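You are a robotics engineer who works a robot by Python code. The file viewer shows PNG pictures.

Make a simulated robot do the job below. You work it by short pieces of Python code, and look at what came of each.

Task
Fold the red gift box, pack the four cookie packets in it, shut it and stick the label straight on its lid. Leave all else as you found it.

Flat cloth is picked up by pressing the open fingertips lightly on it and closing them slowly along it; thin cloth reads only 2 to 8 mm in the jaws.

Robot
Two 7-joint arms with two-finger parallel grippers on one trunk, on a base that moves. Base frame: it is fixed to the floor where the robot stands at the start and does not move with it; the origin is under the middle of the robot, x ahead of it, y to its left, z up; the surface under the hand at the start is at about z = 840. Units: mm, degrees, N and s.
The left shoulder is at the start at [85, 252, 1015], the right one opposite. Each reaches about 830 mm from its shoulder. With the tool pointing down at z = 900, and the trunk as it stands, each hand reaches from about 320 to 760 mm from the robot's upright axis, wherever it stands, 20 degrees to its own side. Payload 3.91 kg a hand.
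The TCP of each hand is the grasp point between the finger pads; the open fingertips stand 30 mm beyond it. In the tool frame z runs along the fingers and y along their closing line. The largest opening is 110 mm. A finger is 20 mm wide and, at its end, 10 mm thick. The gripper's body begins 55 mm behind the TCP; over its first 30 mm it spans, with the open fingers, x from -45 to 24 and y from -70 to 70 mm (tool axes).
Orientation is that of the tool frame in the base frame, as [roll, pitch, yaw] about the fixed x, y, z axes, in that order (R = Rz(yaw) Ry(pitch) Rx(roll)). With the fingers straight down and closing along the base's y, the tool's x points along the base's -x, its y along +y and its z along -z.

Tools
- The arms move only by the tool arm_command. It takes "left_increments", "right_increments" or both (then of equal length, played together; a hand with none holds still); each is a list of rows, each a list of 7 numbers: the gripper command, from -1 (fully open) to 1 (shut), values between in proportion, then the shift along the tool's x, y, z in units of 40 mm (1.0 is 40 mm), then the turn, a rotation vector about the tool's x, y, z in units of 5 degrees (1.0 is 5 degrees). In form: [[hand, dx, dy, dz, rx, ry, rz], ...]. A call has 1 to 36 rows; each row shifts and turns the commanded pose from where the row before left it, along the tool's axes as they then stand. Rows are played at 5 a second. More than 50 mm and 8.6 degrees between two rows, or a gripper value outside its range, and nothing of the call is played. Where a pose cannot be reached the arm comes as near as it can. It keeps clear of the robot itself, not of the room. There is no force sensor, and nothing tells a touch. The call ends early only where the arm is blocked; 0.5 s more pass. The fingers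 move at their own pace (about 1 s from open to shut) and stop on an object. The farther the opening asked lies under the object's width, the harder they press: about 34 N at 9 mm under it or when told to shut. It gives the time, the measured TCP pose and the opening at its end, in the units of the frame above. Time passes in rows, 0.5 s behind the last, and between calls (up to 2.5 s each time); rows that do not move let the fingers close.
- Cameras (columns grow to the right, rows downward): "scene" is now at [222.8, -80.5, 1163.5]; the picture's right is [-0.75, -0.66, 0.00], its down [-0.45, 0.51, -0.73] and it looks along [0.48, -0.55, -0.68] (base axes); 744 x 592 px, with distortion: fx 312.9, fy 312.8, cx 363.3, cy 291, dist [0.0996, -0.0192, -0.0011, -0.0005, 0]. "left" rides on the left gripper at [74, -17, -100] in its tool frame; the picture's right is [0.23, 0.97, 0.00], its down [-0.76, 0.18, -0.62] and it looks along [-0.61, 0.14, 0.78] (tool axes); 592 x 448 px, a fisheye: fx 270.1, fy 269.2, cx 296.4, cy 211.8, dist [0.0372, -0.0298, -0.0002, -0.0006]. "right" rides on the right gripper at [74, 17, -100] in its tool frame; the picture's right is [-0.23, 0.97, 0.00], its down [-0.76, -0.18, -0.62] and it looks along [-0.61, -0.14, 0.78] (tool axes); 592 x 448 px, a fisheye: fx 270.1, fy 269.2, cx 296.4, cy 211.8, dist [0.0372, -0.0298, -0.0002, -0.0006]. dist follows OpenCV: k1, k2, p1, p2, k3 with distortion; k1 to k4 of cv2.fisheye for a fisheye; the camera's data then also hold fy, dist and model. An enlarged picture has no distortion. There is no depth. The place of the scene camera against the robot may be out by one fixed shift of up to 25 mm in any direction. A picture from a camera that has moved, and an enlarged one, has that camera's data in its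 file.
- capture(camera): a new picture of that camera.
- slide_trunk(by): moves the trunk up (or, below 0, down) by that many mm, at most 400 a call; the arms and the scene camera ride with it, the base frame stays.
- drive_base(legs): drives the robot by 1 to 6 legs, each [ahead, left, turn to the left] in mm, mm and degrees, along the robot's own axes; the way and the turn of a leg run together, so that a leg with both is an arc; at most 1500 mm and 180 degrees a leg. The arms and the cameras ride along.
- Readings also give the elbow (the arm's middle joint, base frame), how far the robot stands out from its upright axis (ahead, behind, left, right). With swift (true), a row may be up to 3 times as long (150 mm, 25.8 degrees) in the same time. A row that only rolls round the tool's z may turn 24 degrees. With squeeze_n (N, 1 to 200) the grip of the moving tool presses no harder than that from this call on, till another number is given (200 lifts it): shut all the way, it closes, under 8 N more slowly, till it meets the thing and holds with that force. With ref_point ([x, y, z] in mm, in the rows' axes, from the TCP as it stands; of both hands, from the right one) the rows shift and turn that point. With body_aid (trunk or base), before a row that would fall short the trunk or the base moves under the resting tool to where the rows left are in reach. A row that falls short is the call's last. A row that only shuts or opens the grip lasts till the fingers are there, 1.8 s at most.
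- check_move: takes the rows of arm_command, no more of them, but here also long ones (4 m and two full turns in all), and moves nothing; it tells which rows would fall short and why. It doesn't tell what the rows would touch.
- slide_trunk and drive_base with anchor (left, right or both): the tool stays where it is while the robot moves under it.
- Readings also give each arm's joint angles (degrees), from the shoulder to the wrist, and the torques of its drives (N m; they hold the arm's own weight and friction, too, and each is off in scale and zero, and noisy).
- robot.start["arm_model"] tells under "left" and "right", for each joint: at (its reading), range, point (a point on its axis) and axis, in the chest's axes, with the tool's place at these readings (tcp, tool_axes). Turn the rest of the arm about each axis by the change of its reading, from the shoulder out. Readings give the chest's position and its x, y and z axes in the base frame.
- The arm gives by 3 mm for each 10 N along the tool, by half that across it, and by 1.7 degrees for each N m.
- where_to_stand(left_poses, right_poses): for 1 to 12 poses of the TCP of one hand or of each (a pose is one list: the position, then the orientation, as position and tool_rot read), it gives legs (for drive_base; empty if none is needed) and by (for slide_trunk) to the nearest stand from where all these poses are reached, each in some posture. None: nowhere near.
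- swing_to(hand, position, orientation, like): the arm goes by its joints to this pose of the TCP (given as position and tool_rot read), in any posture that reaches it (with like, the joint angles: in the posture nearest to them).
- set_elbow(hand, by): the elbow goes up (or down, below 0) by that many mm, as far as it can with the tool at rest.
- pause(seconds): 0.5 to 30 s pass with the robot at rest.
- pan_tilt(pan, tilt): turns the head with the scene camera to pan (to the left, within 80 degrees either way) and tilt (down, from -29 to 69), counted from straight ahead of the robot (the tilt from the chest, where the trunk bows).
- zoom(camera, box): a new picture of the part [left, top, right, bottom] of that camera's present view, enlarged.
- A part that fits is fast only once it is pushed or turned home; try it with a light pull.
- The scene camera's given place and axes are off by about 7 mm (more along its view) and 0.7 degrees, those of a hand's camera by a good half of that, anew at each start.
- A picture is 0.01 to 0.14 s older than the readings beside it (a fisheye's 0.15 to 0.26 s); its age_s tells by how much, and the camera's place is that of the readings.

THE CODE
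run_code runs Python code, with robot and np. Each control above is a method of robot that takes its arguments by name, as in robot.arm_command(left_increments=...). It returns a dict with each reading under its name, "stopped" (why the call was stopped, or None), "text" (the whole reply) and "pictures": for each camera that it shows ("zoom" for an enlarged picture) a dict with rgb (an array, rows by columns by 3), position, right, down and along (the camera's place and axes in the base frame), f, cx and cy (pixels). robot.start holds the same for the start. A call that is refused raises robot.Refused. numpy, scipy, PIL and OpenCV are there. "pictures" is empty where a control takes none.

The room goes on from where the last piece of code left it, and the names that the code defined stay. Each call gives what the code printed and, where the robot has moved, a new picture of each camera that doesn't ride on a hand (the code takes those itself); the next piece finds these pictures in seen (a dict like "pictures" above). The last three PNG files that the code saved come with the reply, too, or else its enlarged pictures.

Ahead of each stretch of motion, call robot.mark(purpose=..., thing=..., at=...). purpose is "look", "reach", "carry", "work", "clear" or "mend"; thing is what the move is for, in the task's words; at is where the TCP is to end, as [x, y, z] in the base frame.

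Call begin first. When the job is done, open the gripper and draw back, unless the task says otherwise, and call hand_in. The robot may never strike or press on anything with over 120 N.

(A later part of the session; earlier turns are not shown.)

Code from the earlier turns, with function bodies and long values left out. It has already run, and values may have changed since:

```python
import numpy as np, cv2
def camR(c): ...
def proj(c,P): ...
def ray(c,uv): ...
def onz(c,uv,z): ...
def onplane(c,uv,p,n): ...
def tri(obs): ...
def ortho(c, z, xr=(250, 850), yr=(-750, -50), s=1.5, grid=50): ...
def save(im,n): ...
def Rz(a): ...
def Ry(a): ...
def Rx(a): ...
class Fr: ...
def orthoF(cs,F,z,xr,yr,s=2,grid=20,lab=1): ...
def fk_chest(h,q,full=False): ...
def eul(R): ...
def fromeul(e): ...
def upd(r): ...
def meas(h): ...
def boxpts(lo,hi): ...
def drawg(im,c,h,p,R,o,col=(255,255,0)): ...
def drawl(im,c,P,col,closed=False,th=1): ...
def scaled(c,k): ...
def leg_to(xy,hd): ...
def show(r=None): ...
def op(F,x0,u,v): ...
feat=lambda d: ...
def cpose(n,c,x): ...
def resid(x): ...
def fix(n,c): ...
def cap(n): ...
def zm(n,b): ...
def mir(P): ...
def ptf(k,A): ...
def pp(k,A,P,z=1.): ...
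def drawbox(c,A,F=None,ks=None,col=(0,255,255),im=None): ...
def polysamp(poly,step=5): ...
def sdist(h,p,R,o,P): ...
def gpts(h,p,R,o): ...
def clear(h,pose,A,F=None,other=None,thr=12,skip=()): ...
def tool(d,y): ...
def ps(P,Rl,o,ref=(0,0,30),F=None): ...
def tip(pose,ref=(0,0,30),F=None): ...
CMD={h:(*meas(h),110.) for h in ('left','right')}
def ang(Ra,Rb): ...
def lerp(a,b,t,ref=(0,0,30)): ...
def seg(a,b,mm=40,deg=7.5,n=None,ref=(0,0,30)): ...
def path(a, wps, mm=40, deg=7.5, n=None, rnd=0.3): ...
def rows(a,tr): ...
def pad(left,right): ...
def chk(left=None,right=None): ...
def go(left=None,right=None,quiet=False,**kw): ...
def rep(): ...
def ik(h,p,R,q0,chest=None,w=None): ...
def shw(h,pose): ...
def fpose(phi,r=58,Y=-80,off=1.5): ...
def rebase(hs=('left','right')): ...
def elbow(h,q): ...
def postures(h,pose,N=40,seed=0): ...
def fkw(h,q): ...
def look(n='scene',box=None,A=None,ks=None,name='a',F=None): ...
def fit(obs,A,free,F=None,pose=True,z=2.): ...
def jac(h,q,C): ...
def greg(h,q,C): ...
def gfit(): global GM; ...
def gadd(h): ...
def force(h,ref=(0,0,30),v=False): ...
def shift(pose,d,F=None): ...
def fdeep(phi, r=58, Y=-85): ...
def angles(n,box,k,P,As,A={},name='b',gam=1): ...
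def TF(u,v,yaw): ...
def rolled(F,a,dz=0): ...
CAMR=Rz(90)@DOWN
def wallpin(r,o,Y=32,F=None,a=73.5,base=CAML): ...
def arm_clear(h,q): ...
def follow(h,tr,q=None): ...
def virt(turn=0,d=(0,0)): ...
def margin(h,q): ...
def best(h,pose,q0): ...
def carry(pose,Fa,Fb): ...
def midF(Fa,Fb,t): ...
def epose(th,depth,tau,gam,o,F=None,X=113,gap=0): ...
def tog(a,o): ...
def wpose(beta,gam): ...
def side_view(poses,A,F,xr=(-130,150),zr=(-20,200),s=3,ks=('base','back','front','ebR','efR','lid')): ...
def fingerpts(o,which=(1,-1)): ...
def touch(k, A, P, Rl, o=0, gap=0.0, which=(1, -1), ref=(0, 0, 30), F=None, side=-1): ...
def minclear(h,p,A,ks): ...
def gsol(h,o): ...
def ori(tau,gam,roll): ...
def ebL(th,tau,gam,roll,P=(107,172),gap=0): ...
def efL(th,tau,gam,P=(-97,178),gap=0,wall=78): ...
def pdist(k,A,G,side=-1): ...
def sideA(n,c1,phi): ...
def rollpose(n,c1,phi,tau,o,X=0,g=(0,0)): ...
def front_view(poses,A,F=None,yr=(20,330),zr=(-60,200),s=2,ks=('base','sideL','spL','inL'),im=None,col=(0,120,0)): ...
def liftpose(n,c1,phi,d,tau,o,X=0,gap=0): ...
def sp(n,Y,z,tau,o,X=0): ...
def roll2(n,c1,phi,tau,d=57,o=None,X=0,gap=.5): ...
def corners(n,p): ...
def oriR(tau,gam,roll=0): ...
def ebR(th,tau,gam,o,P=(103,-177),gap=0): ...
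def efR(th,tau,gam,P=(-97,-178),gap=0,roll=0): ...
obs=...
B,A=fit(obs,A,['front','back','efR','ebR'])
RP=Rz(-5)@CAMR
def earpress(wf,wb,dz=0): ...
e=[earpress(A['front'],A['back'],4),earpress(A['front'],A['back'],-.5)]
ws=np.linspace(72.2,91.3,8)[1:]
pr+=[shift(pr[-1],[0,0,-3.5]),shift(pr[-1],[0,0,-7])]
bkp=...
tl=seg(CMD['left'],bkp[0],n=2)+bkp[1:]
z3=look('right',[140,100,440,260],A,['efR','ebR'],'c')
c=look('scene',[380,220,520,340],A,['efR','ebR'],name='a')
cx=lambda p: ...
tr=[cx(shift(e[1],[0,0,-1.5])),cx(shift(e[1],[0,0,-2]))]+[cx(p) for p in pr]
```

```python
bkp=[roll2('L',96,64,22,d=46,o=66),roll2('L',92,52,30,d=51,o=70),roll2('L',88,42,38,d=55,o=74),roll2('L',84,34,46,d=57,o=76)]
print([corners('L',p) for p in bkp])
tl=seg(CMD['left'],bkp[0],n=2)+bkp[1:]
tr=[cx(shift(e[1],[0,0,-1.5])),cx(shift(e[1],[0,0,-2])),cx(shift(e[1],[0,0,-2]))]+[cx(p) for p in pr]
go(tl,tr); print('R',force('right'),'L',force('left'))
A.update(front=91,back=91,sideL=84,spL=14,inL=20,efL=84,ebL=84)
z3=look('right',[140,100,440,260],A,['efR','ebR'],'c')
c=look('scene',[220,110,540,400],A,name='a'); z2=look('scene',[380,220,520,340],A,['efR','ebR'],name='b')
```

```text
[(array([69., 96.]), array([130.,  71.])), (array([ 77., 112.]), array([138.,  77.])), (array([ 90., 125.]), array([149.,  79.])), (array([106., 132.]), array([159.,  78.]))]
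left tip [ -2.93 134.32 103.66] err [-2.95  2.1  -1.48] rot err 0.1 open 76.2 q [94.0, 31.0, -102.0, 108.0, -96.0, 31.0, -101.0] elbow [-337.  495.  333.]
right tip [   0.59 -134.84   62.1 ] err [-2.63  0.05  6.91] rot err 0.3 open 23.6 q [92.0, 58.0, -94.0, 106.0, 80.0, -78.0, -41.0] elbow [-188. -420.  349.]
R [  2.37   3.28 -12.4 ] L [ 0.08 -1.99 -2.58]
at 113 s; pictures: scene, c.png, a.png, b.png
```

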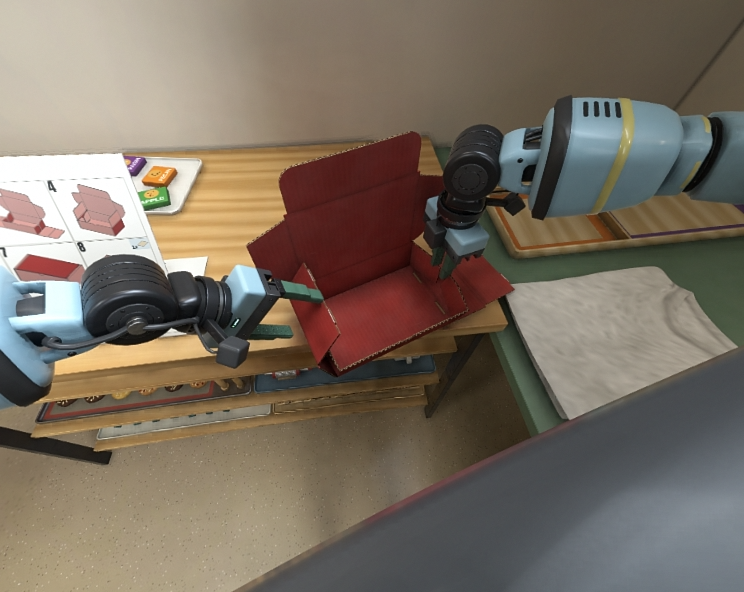

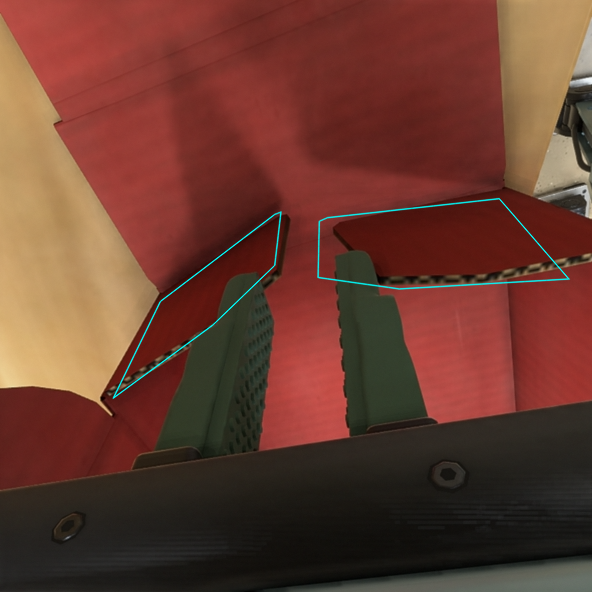

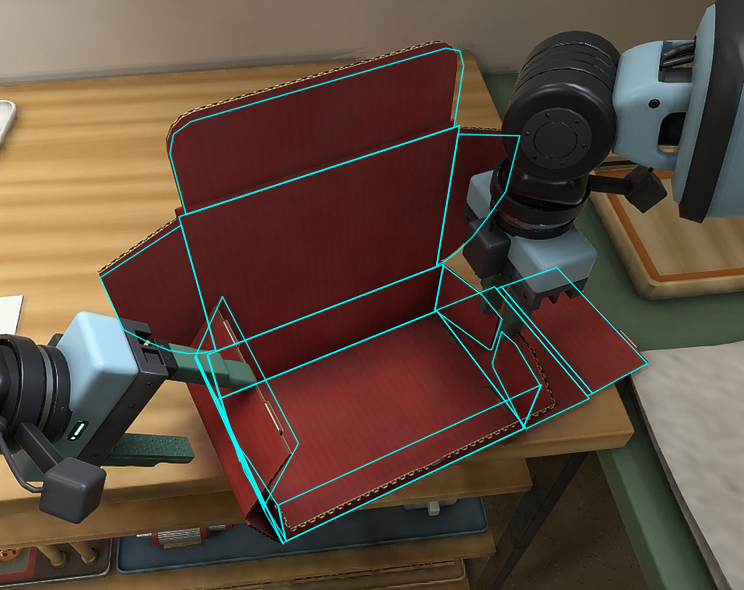

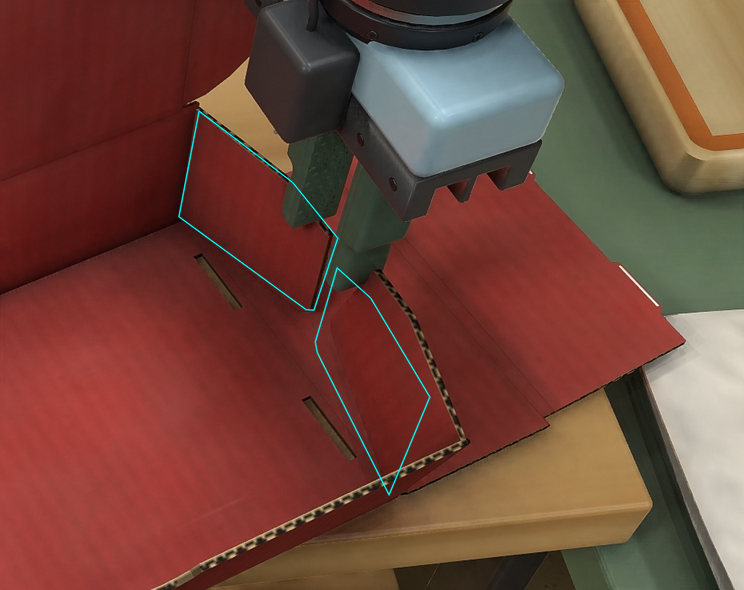

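```python
obs=[(z2,'efR',(-134,-194.5),(380,270),1),(z2,'efR',(-146.5,-169),(413,316),1),(z2,'front',(-152,-120),(464,442),1),(z2,'back',(152,-120),(196,104),1),(z2,'base',(42,-117),(218,282)),(z2,'base',(-42,-117),(329,428)),(z3,'sideR',(80,-196.5),(54,123)),(z2,'inR',(-73,-274),(684,343)),(c,'base',(-79,123),(283,541),0),(z2,'ebR',(85,-194.5),(313,307),1)]
B,A=fit(obs,{**A,'front':75},['front','back','efR','ebR'])
def earpt(k,w,P): return pp(k,{**A,'front':w,'back':w},[P])[0]
def ep(xb,xf,z,o=None):
    o=xb-xf-17 if o is None else o
    return cx(ps([xb-8.5-o/2,-135,z],RP,o))
Pb=(141.5,-179); tr=[]
for w in (91,86,81,76,71.5): b=earpt('ebR',w,Pb); tr.append(ep(b[0],0,b[2]-.8,24))
z0=b[2]-.6; f=earpt('efR',A['front'],(-143.5,-175)); print(b,f)
xb=b[0]+1.5; ofin=xb-f[0]-17
oo=np.linspace(24,ofin,5)[1:]; op_=[ep(xb,0,z0+.5,o) for o in oo]; op_=[tog(p,o) for p,o in zip(op_+[op_[-1]],[24]+list(oo))]
tr+=op_
for p in tr: print(tip(p),round(p[2],1))
robot.mark(purpose='mend',thing='red gift box: set the fingertip on the right front ear again',at=tr[-1][0].tolist())
go([CMD['left']],tr); print('R',force('right'))
A['back']=72
z3=look('right',[140,100,440,260],A,['efR','ebR'],'c'); z2=look('scene',[380,220,520,340],A,['efR','ebR','base'],name='b')
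```

```text
fit: T pos [-78.93 -35.16   0.  ] yaw 19.4 {'front': 75.3, 'efL': 84.0, 'efR': 77.3, 'ebR': 73.6, 'back': 88.4, 'lid': -0.9, 'tuck': 0.0, 'ebL': 84.0, 'sideL': 84.0, 'spL': 14.0, 'inL': 20.0} rms 0.59 max 2.5
[  45.16 -136.69   78.23] [ -43.52 -132.11   77.02]
[   3.13 -135.     61.7 ] 24.0
[   8.71 -135.     66.5 ] 24.0
[  14.68 -135.     70.78] 24.0
[  21.01 -135.     74.53] 24.0
[  26.96 -135.     77.43] 24.0
[  22.32 -135.     78.13] 24.0
[  16.17 -135.     78.13] 36.3
[  10.02 -135.     78.13] 48.6
[   3.87 -135.     78.13] 60.9
[   3.87 -135.     78.13] 73.2
left tip [ -5.21 135.55 104.96] err [-3.85  2.35 -0.18] rot err 0.2 open 76.3 q [94.0, 31.0, -102.0, 108.0, -96.0, 31.0, -101.0] elbow [-334.  495.  334.]
right tip [   1.34 -134.33   80.4 ] err [-2.54  0.52  2.27] rot err 0.4 open 73.5 q [93.0, 59.0, -92.0, 107.0, 81.0, -80.0, -41.0] elbow [-193. -420.  355.]
R [-1.78  0.75 -2.12]
at 116 s; pictures: scene, c.png, b.png
```

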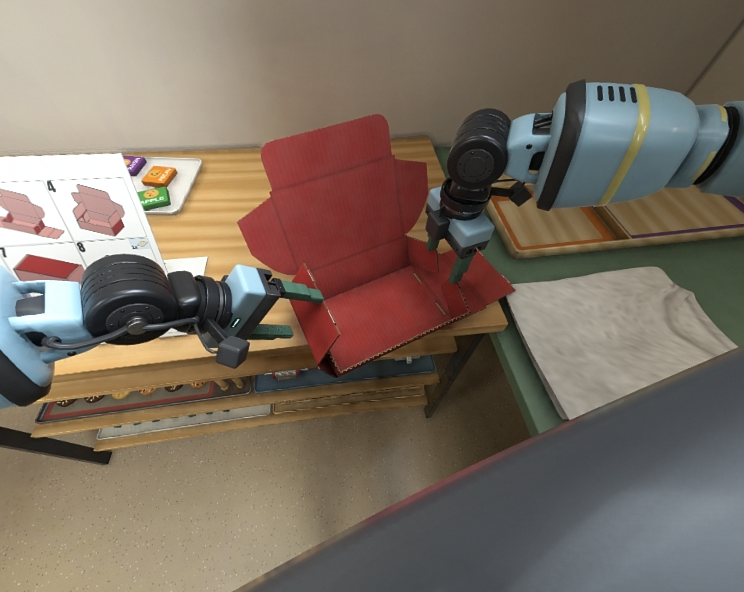

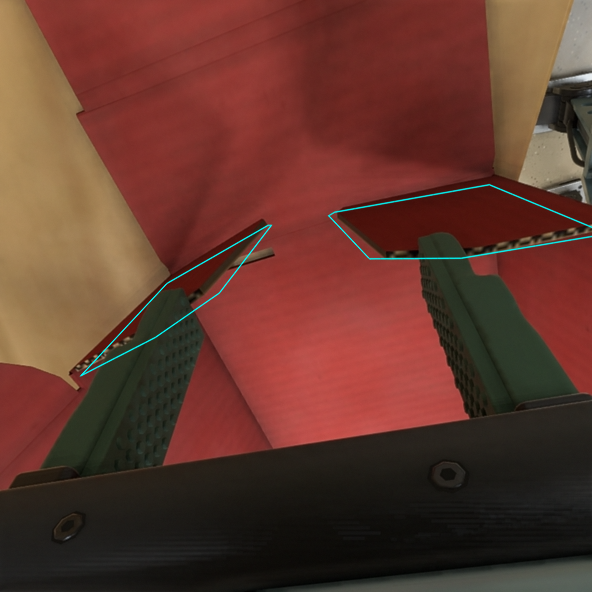

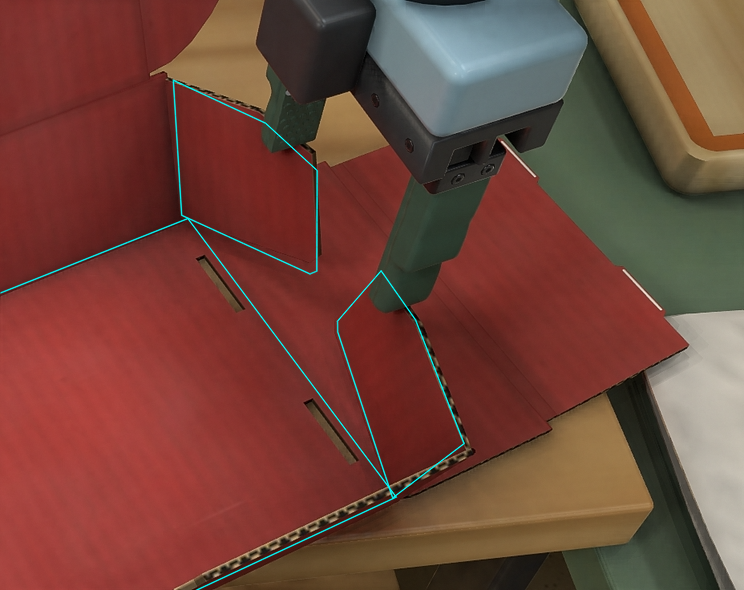

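```python
Pb=(139.5,-183); Pf=(-142.5,-177); tr=[]; os_=[]
for wf,wb in [(73,69),(73,72),(75,75),(78,78),(81,81),(84,84),(87,87),(89.5,89.5),(91,91)]:
    b=earpt('ebR',wb,Pb); f=earpt('efR',wf,Pf); tr.append(ep(b[0],f[0],max(b[2],f[2])-4.5)); os_.append(b[0]-f[0]-17)
tr+=[shift(tr[-1],[0,0,-2]),shift(tr[-1],[0,0,-3.5])]
ol=np.interp(np.arange(len(tr))-1.6,np.arange(-1,len(os_)),[73.2]+os_)
tr=[tog(p,o) for p,o in zip(tr,ol)]
for p in tr: print(tip(p),round(p[2],1))
robot.mark(purpose='work',thing='red gift box: press both walls upright by their ears',at=tr[-1][0].tolist())
go([CMD['left']],tr); print('R',force('right'))
A.update(front=90,back=89)
z3=look('right',[140,100,440,260],A,['efR','ebR'],'c'); z2=look('scene',[380,220,520,340],A,['efR','ebR','base'],name='b'); c=look('scene',[220,110,540,400],A,name='a')
```

```text
[   2.24 -135.     74.64] 73.2
[   0.22 -135.     73.48] 72.6
[  -0.42 -135.     72.23] 70.0
[  -0.37 -135.     70.17] 65.0
[  -0.32 -135.     67.92] 57.9
[  -0.26 -135.     65.46] 50.3
[  -0.19 -135.     62.82] 42.9
[  -0.13 -135.     60.48] 35.8
[  -0.09 -135.     59.02] 29.4
[  -0.09 -135.     57.02] 24.8
[  -0.09 -135.     55.52] 22.8
left tip [ -5.57 135.97 105.46] err [-4.22  2.78  0.32] rot err 0.1 open 76.2 q [94.0, 31.0, -102.0, 108.0, -96.0, 31.0, -101.0] elbow [-336.  495.  332.]
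right tip [  -1.03 -135.26   61.9 ] err [-1.05 -0.3   6.38] rot err 0.2 open 24.6 q [92.0, 59.0, -94.0, 107.0, 80.0, -78.0, -40.0] elbow [-192. -420.  349.]
R [ -0.03   3.44 -14.  ]
at 119 s; pictures: scene, c.png, b.png, a.png
```

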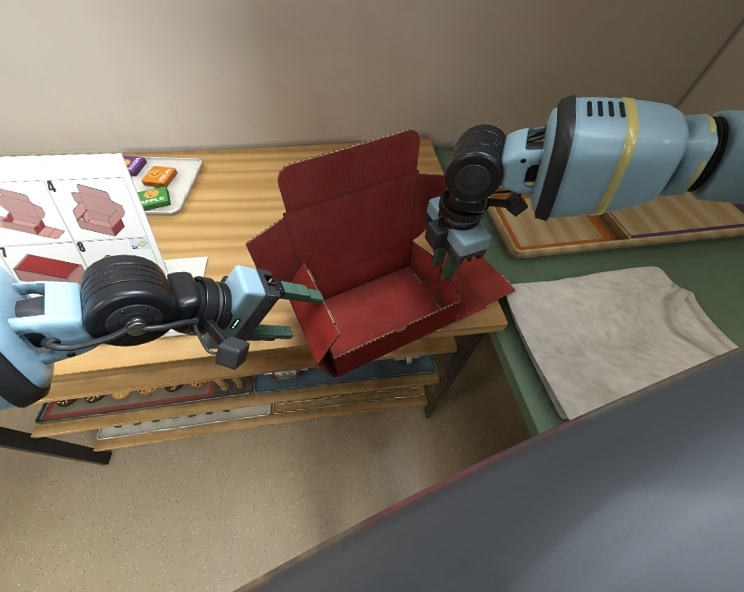

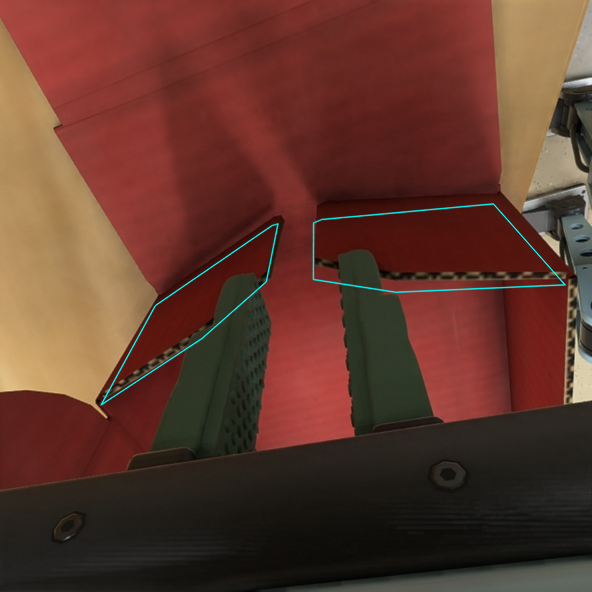

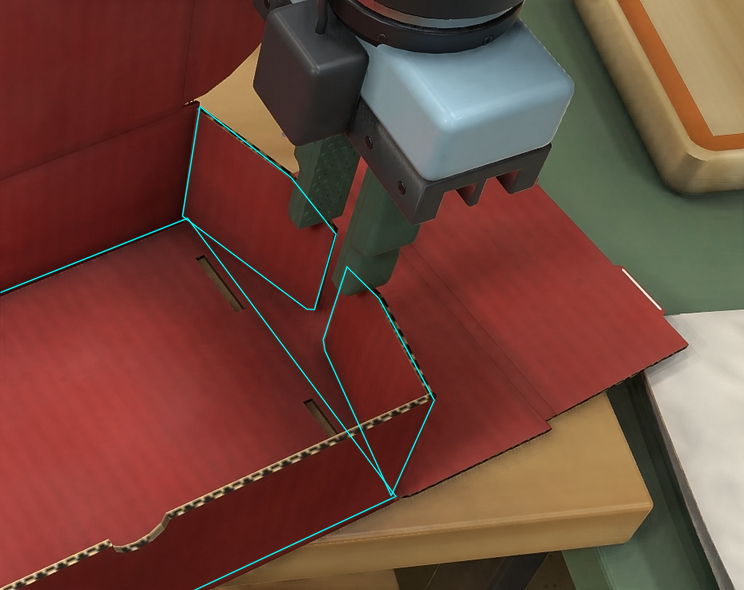

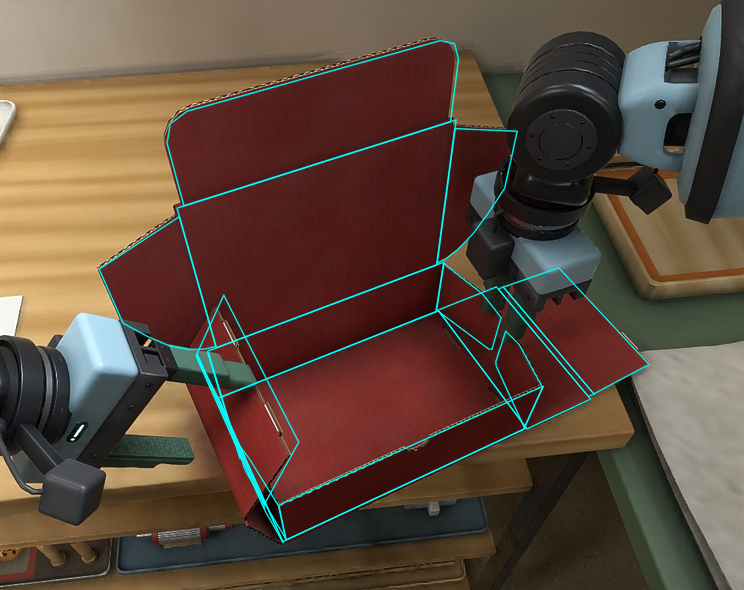

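```python
rebase(['left']); print(corners('L',CMD['left']))
RS=[(80,40,52,77,58),(86,41,56,77,58),(90,46,53,None,57),(90,57,46,None,56),(90,68,39,None,56),(90,79,32,None,56),(90,90,25,None,56),(90,101,19,None,56)]
stC=[roll2('L',s[0],s[1],s[2],o=s[3],d=s[4],gap=.3) for s in RS]
for s,p in zip(RS,stC): print(s,round(p[2]),corners('L',p))
robot.mark(purpose='work',thing='red gift box: roll the left inner panel over',at=stC[-1][0].tolist())
Rp=shift(CMD['right'],[0,0,-2])
go(stC[:6],[Rp]); print('L',force('left'),'R',force('right'))
a=sideA('L',90,79)
c=look('scene',[220,110,540,400],a,name='a'); z2=look('scene',[290,300,400,388],a,['sideL','front','efL','inL'],name='b'); z3=look('right',[150,130,450,300],a,['efL','ebL','inL'],'c')
```

```text
(array([110., 133.]), array([162.,  78.]))
(80, 40, 52, 77, 58) 77 (array([108., 131.]), array([155.,  71.]))
(86, 41, 56, 77, 58) 77 (array([ 92., 128.]), array([136.,  64.]))
(90, 46, 53, None, 57) 74 (array([ 80., 121.]), array([125.,  62.]))
(90, 57, 46, None, 56) 73 (array([ 74., 112.]), array([125.,  59.]))
(90, 68, 39, None, 56) 73 (array([ 68., 102.]), array([125.,  56.]))
(90, 79, 32, None, 56) 71 (array([64., 92.]), array([125.,  54.]))
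(90, 90, 25, None, 56) 69 (array([62., 80.]), array([125.,  51.]))
(90, 101, 19, None, 56) 66 (array([63., 69.]), array([125.,  48.]))
left tip [ 1.31 93.96 72.33] err [ 1.16 -0.51 -0.25] rot err 0.3 open 71.7 q [97.0, 16.0, -105.0, 98.0, -97.0, 42.0, -93.0] elbow [-284.  426.  348.]
right tip [  -2.32 -133.     62.1 ] err [-2.19  1.89  8.58] rot err 0.2 open 22.3 q [92.0, 59.0, -94.0, 106.0, 80.0, -78.0, -40.0] elbow [-192. -420.  349.]
L [ 0.56 -5.05 -7.54] R [  1.59   2.71 -15.78]
at 121 s; pictures: scene, a.png, b.png, c.png
```

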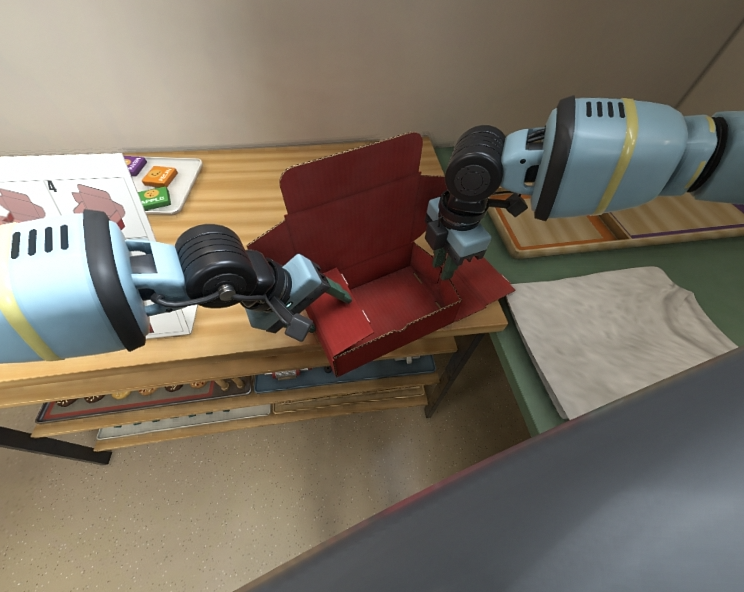

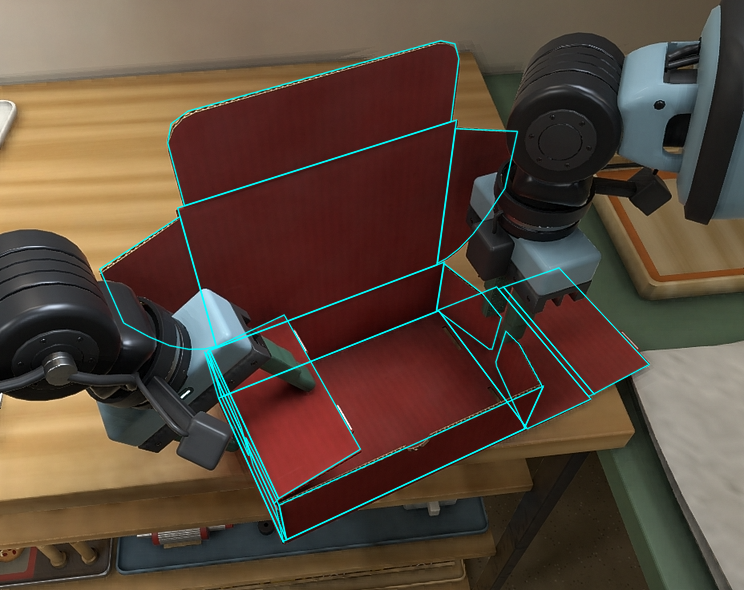

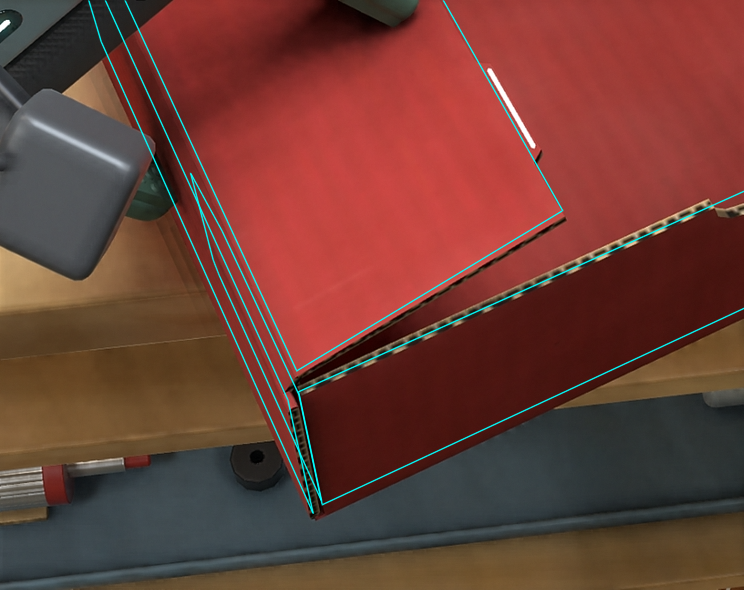

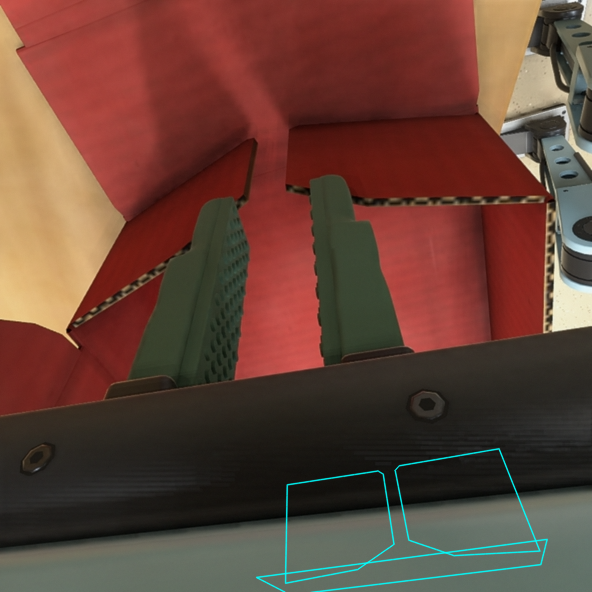

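```python
RS=[(90,25),(101,19),(112,14),(123,10),(134,7),(144,4.5),(153,2.5),(161,1)]
stD=[roll2('L',90,s[0],s[1],d=55,gap=.3) for s in RS]
def lagged(tr,o0,lag=0.9):
    os_=[p[2] for p in tr]; tr=tr+[tr[-1]]
    return [tog(p,o) for p,o in zip(tr,np.interp(np.arange(len(tr))-lag,np.arange(-1,len(os_)),[o0]+os_))]
tl=lagged(stD,CMD['left'][2])
for p in tl: print(round(p[2]),corners('L',p))
go(tl[:4],[CMD['right']]); f=force('left'); print('L',f)
if f[2]>-22:
    go(tl[4:],[CMD['right']]); print('L',force('left'),'R',force('right'))
a=sideA('L',90,161)
c=look('scene',[220,110,540,400],a,name='a'); z2=look('scene',[290,300,400,388],a,['sideL','front','efL','inL'],name='b'); z3=look('left',None,a,['sideL','inL','base'],'c')
```

```text
71 (array([62., 81.]), array([126.,  51.]))
67 (array([62., 70.]), array([126.,  48.]))
64 (array([64., 59.]), array([126.,  44.]))
60 (array([68., 49.]), array([127.,  39.]))
54 (array([74., 40.]), array([128.,  34.]))
48 (array([80., 33.]), array([128.,  29.]))
41 (array([87., 28.]), array([128.,  26.]))
34 (array([94., 24.]), array([128.,  23.]))
27 (array([97., 24.]), array([125.,  24.]))
left tip [-0.12 96.72 43.56] err [-0.13 -0.79 -0.44] rot err 0.2 open 60.2 q [101.0, 2.0, -110.0, 85.0, -90.0, 59.0, -92.0] elbow [-256.  346.  368.]
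right tip [  -2.51 -132.89   62.4 ] err [-2.38  2.    8.88] rot err 0.2 open 22.7 q [92.0, 59.0, -94.0, 106.0, 80.0, -78.0, -40.0] elbow [-192. -420.  349.]
L [ 1.38 -1.37 -7.58]
left tip [  0.4  109.84  23.2 ] err [ 0.4  -1.21 -0.57] rot err 0.2 open 27.5 q [101.0, -3.0, -113.0, 80.0, -89.0, 66.0, -93.0] elbow [-251.  321.  365.]
right tip [  -2.41 -132.9    62.4 ] err [-2.28  2.    8.88] rot err 0.2 open 22.7 q [92.0, 59.0, -94.0, 106.0, 80.0, -78.0, -40.0] elbow [-192. -420.  349.]
L [ 1.76 -0.12 -6.04] R [  1.96   1.97 -15.84]
at 124 s; pictures: scene, a.png, b.png, c.png
```

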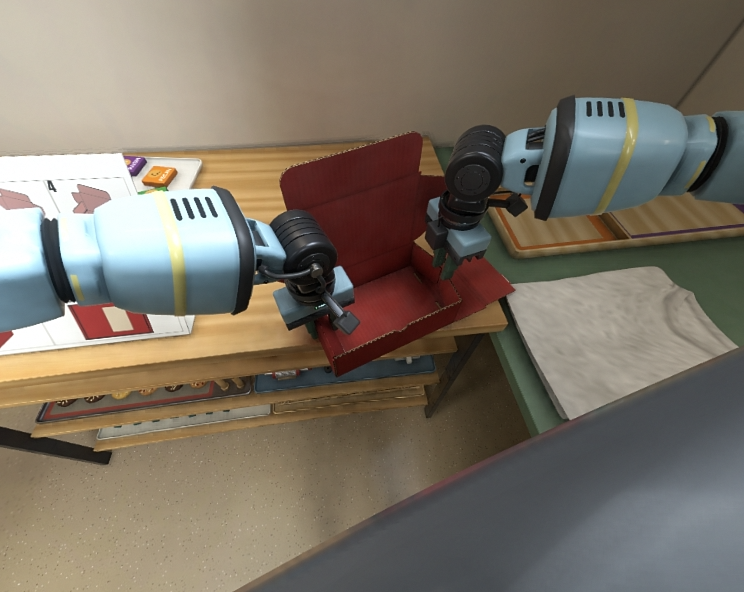

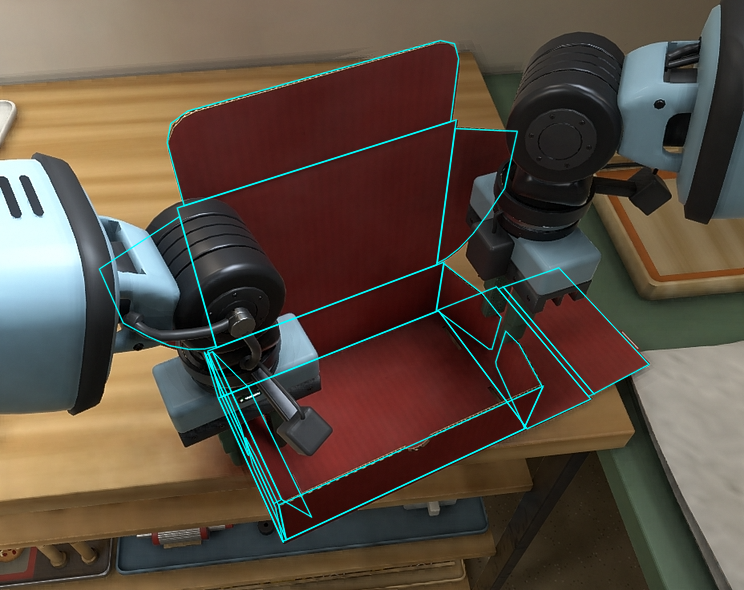

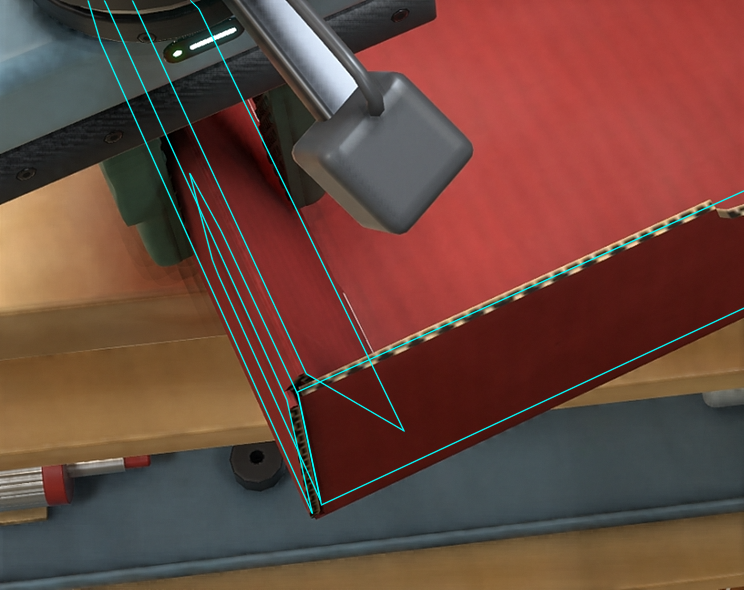

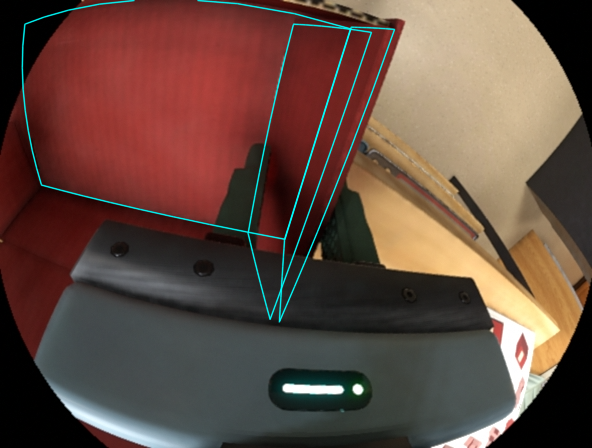

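```python
tl=[sp('L',125.2-o/2,z,0,o) for o,z in ((22,21),(17,19.5),(12.5,18.5),(9.5,18))]
tl=lagged(tl,CMD['left'][2]); tl+=[tog(tl[-1],0)]*2
robot.mark(purpose='work',thing='red gift box: press the left tabs into their slots',at=tl[-1][0].tolist())
go(tl,[CMD['right']]); print('L',force('left'),'R',force('right'))
a=sideA('L',90,180)
z2=look('scene',[300,310,390,382],a,['base'],name='b'); z3=look('left',[220,0,420,200],None,None,'c'); z4=look('right',[0,0,592,448],None,None,'a')
```

```text
left tip [ -0.28 119.44  18.3 ] err [-0.22 -1.01  0.3 ] rot err 0.3 open 8.4 q [101.0, -2.0, -114.0, 80.0, -89.0, 66.0, -93.0] elbow [-252.  325.  361.]
right tip [  -2.51 -132.89   62.4 ] err [-2.38  2.    8.88] rot err 0.2 open 22.5 q [92.0, 59.0, -94.0, 106.0, 80.0, -78.0, -40.0] elbow [-192. -420.  349.]
L [ 1.61 -1.57 -8.19] R [  1.76   2.07 -15.82]
at 127 s; pictures: scene, b.png, c.png, a.png
```

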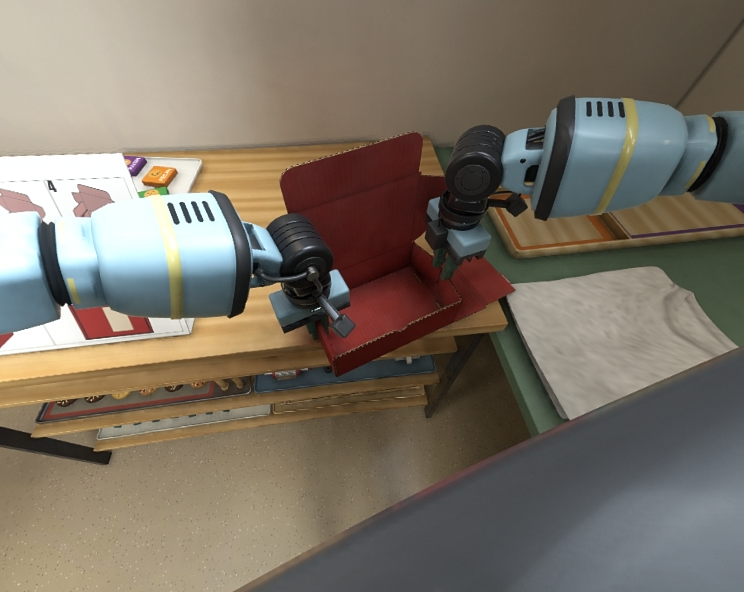

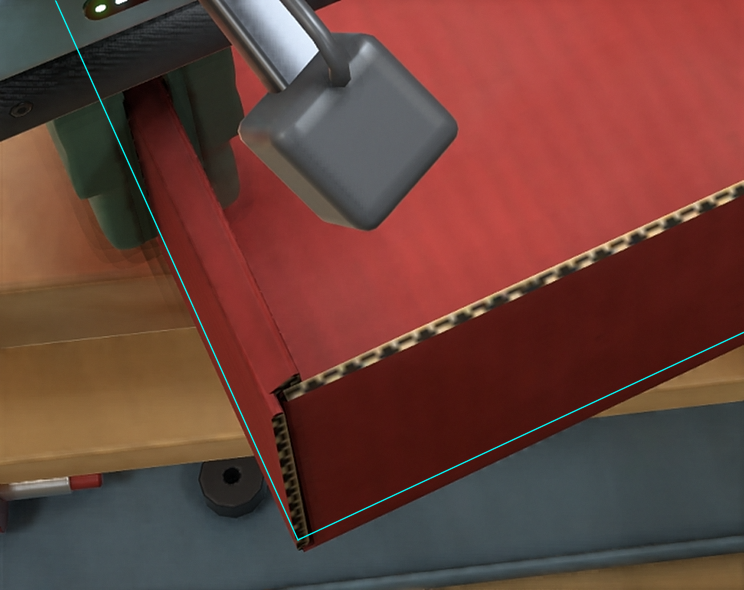

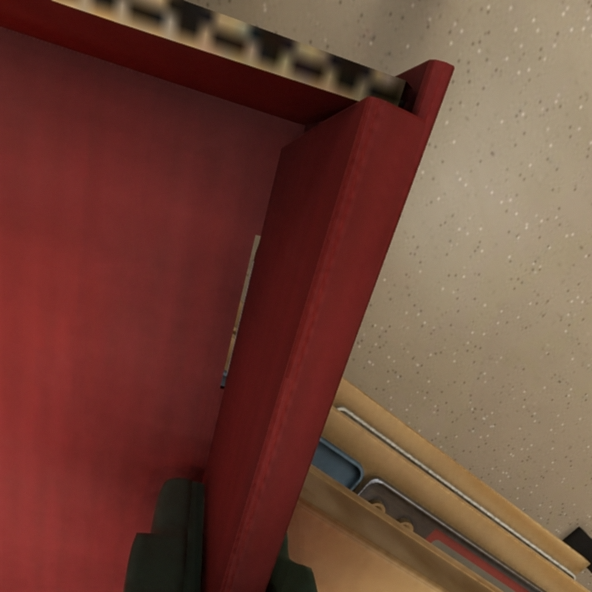

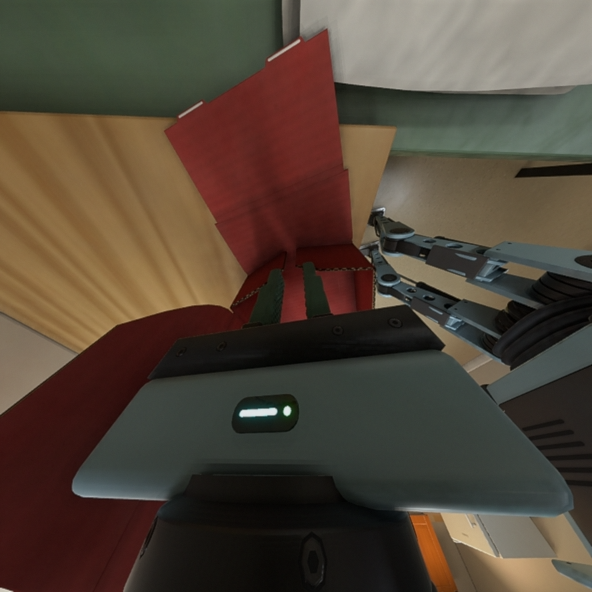

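```python
zb=zm('left',[270,60,350,150])
go([tog(CMD['left'],22)]*2,[CMD['right']])
za=zm('left',[270,60,350,150]); z3=zm('left',[220,0,420,200])
save(np.hstack([zb['rgb'],za['rgb']]),'a'); save(z3['rgb'],'b')
```

```text
left tip [ -0.73 116.67  17.  ] err [-0.73 -3.78 -1.  ] rot err 0.3 open 22.6 q [100.0, -2.0, -114.0, 80.0, -89.0, 66.0, -93.0] elbow [-252.  325.  361.]
right tip [  -2.41 -132.9    62.4 ] err [-2.28  2.    8.88] rot err 0.2 open 22.5 q [92.0, 59.0, -94.0, 106.0, 80.0, -78.0, -40.0] elbow [-192. -420.  349.]
at 127 s; pictures: scene, a.png, b.png
```

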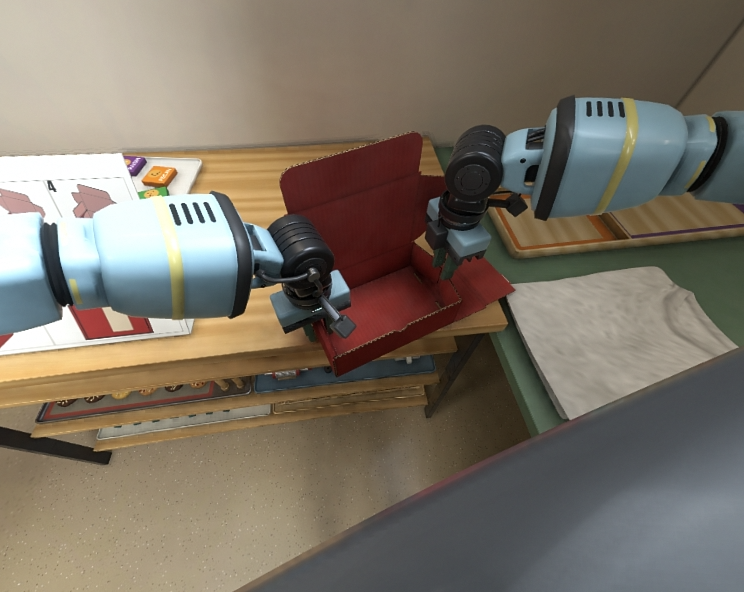

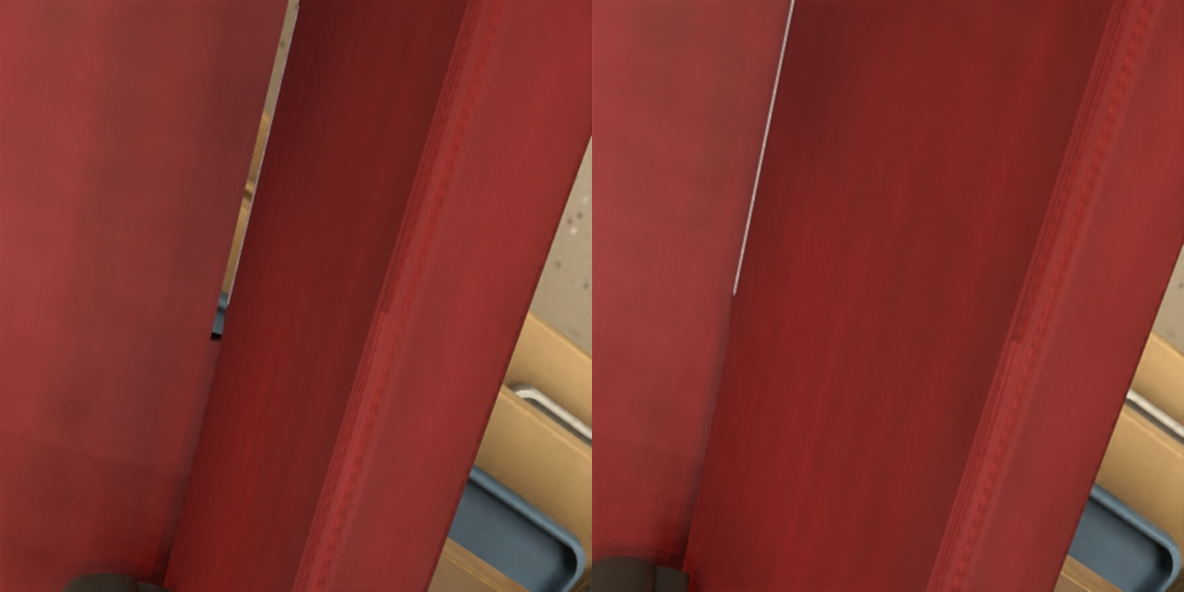

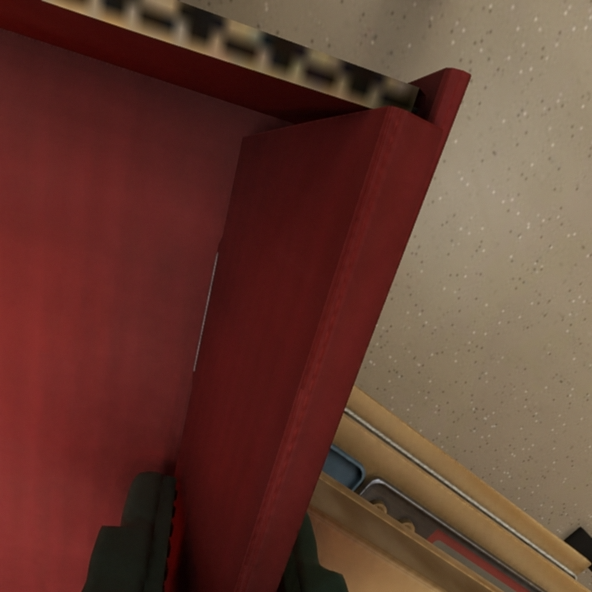

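```python
robot.mark(purpose='work',thing='red gift box: press the left tabs down into their slots',at=sp('L',121.5,8,0,0)[0].tolist())
tl=[sp('L',119,27,0,24),sp('L',119,27,0,20),sp('L',121,24,0,14),sp('L',121.7,21,0,9.5),sp('L',121.7,18,0,0),sp('L',121.7,15,0,0),sp('L',121.7,11,0,0),sp('L',121.7,7,0,0),sp('L',121.7,3,0,0)]
go(tl,squeeze_n=16); print('L',force('left'),'R',force('right'))
za=zm('left',[270,60,350,150]); z3=zm('left',[220,0,420,200]); save(np.hstack([zb['rgb'],za['rgb']]),'a'); save(z3['rgb'],'b'); z2=look('scene',[315,335,355,380],None,name='c')
```

```text
left tip [  1.27 120.08  10.4 ] err [ 1.32 -1.67  7.4 ] rot err 0.3 open 9.2 q [100.0, -2.0, -114.0, 79.0, -90.0, 66.0, -93.0] elbow [-254.  323.  356.]
right tip [  -2.45 -132.69   62.4 ] err [-2.37  2.2   8.88] rot err 0.2 open 22.5 q [92.0, 59.0, -94.0, 106.0, 80.0, -78.0, -40.0] elbow [-192. -420.  349.]
L [  1.44  -1.28 -24.68] R [ -0.38   1.79 -14.98]
at 130 s; pictures: scene, a.png, b.png, c.png
```

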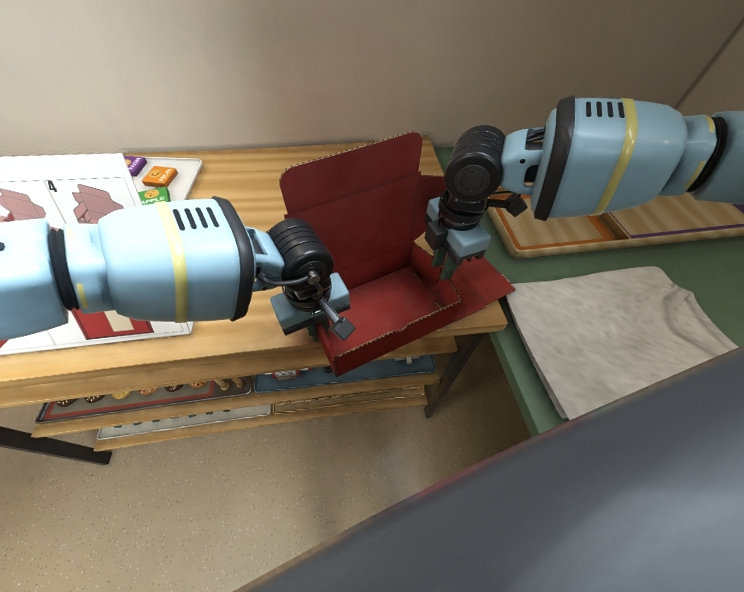

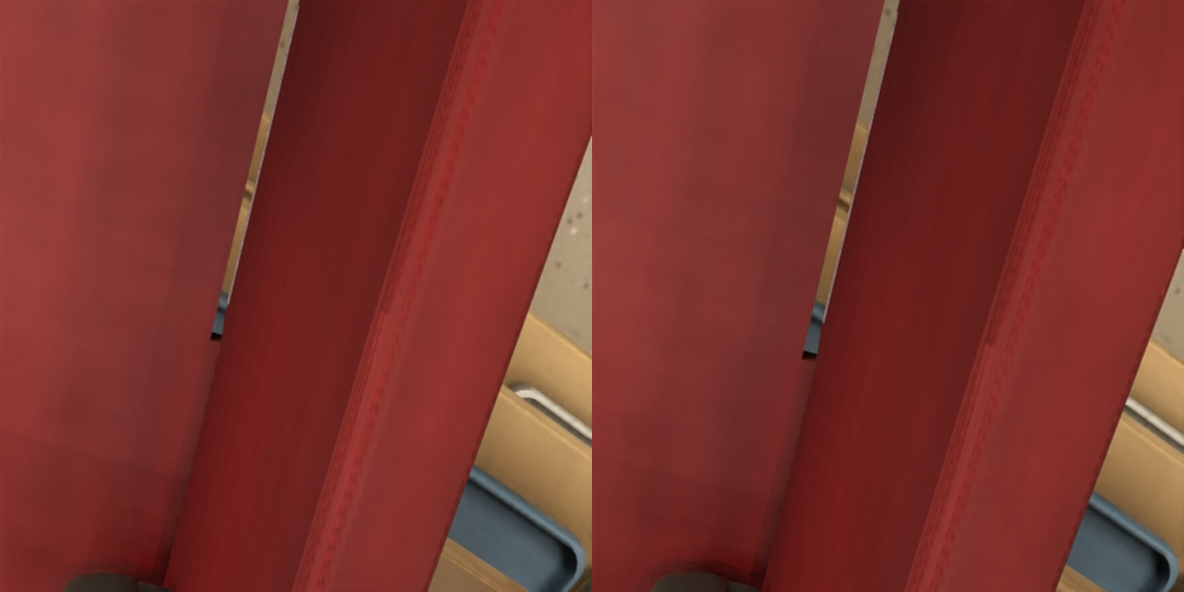

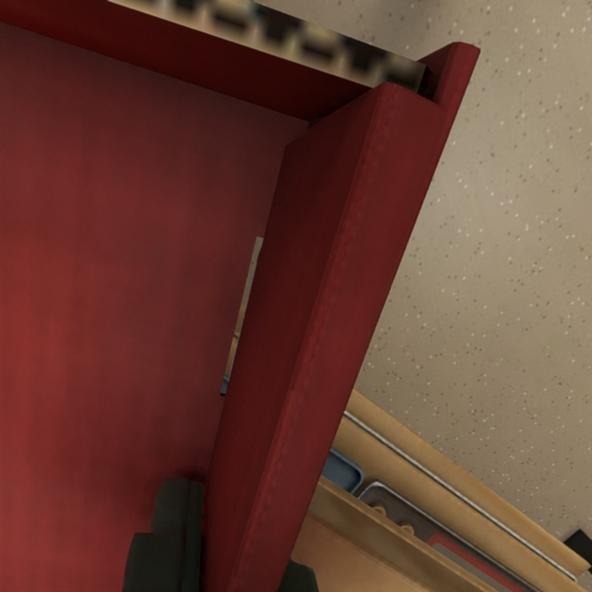

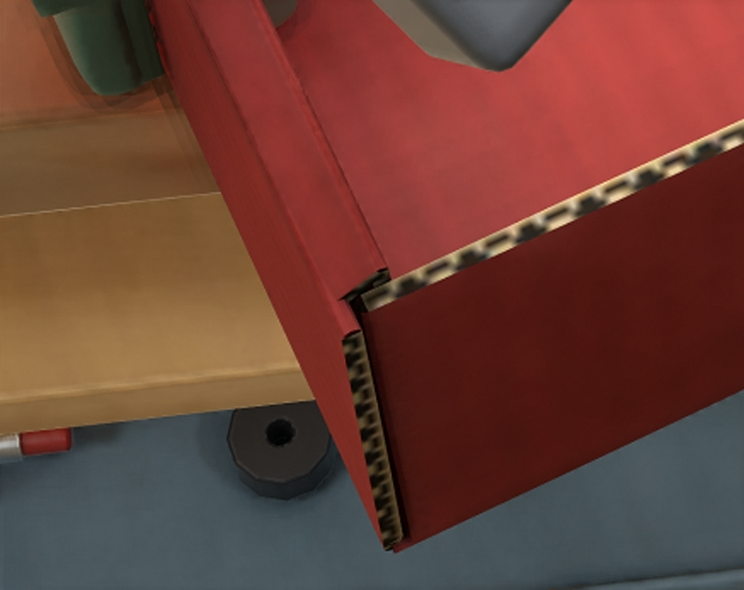

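```python
p=sp('L',121.7,9.5,0,0)
go([p,tog(p,20),tog(p,20)],squeeze_n=200)
za2=zm('left',[270,60,350,150]); z3=zm('left',[220,0,420,200]); save(np.hstack([za['rgb'],za2['rgb']]),'a'); save(z3['rgb'],'b')
```

```text
left tip [ -0.77 120.23   8.5 ] err [-0.77 -1.52 -1.  ] rot err 0.3 open 20.2 q [100.0, -2.0, -114.0, 80.0, -90.0, 66.0, -93.0] elbow [-252.  326.  356.]
right tip [  -2.31 -132.9    62.5 ] err [-2.18  1.99  8.98] rot err 0.2 open 22.5 q [92.0, 59.0, -94.0, 107.0, 80.0, -78.0, -40.0] elbow [-192. -420.  349.]
at 131 s; pictures: scene, a.png, b.png
```

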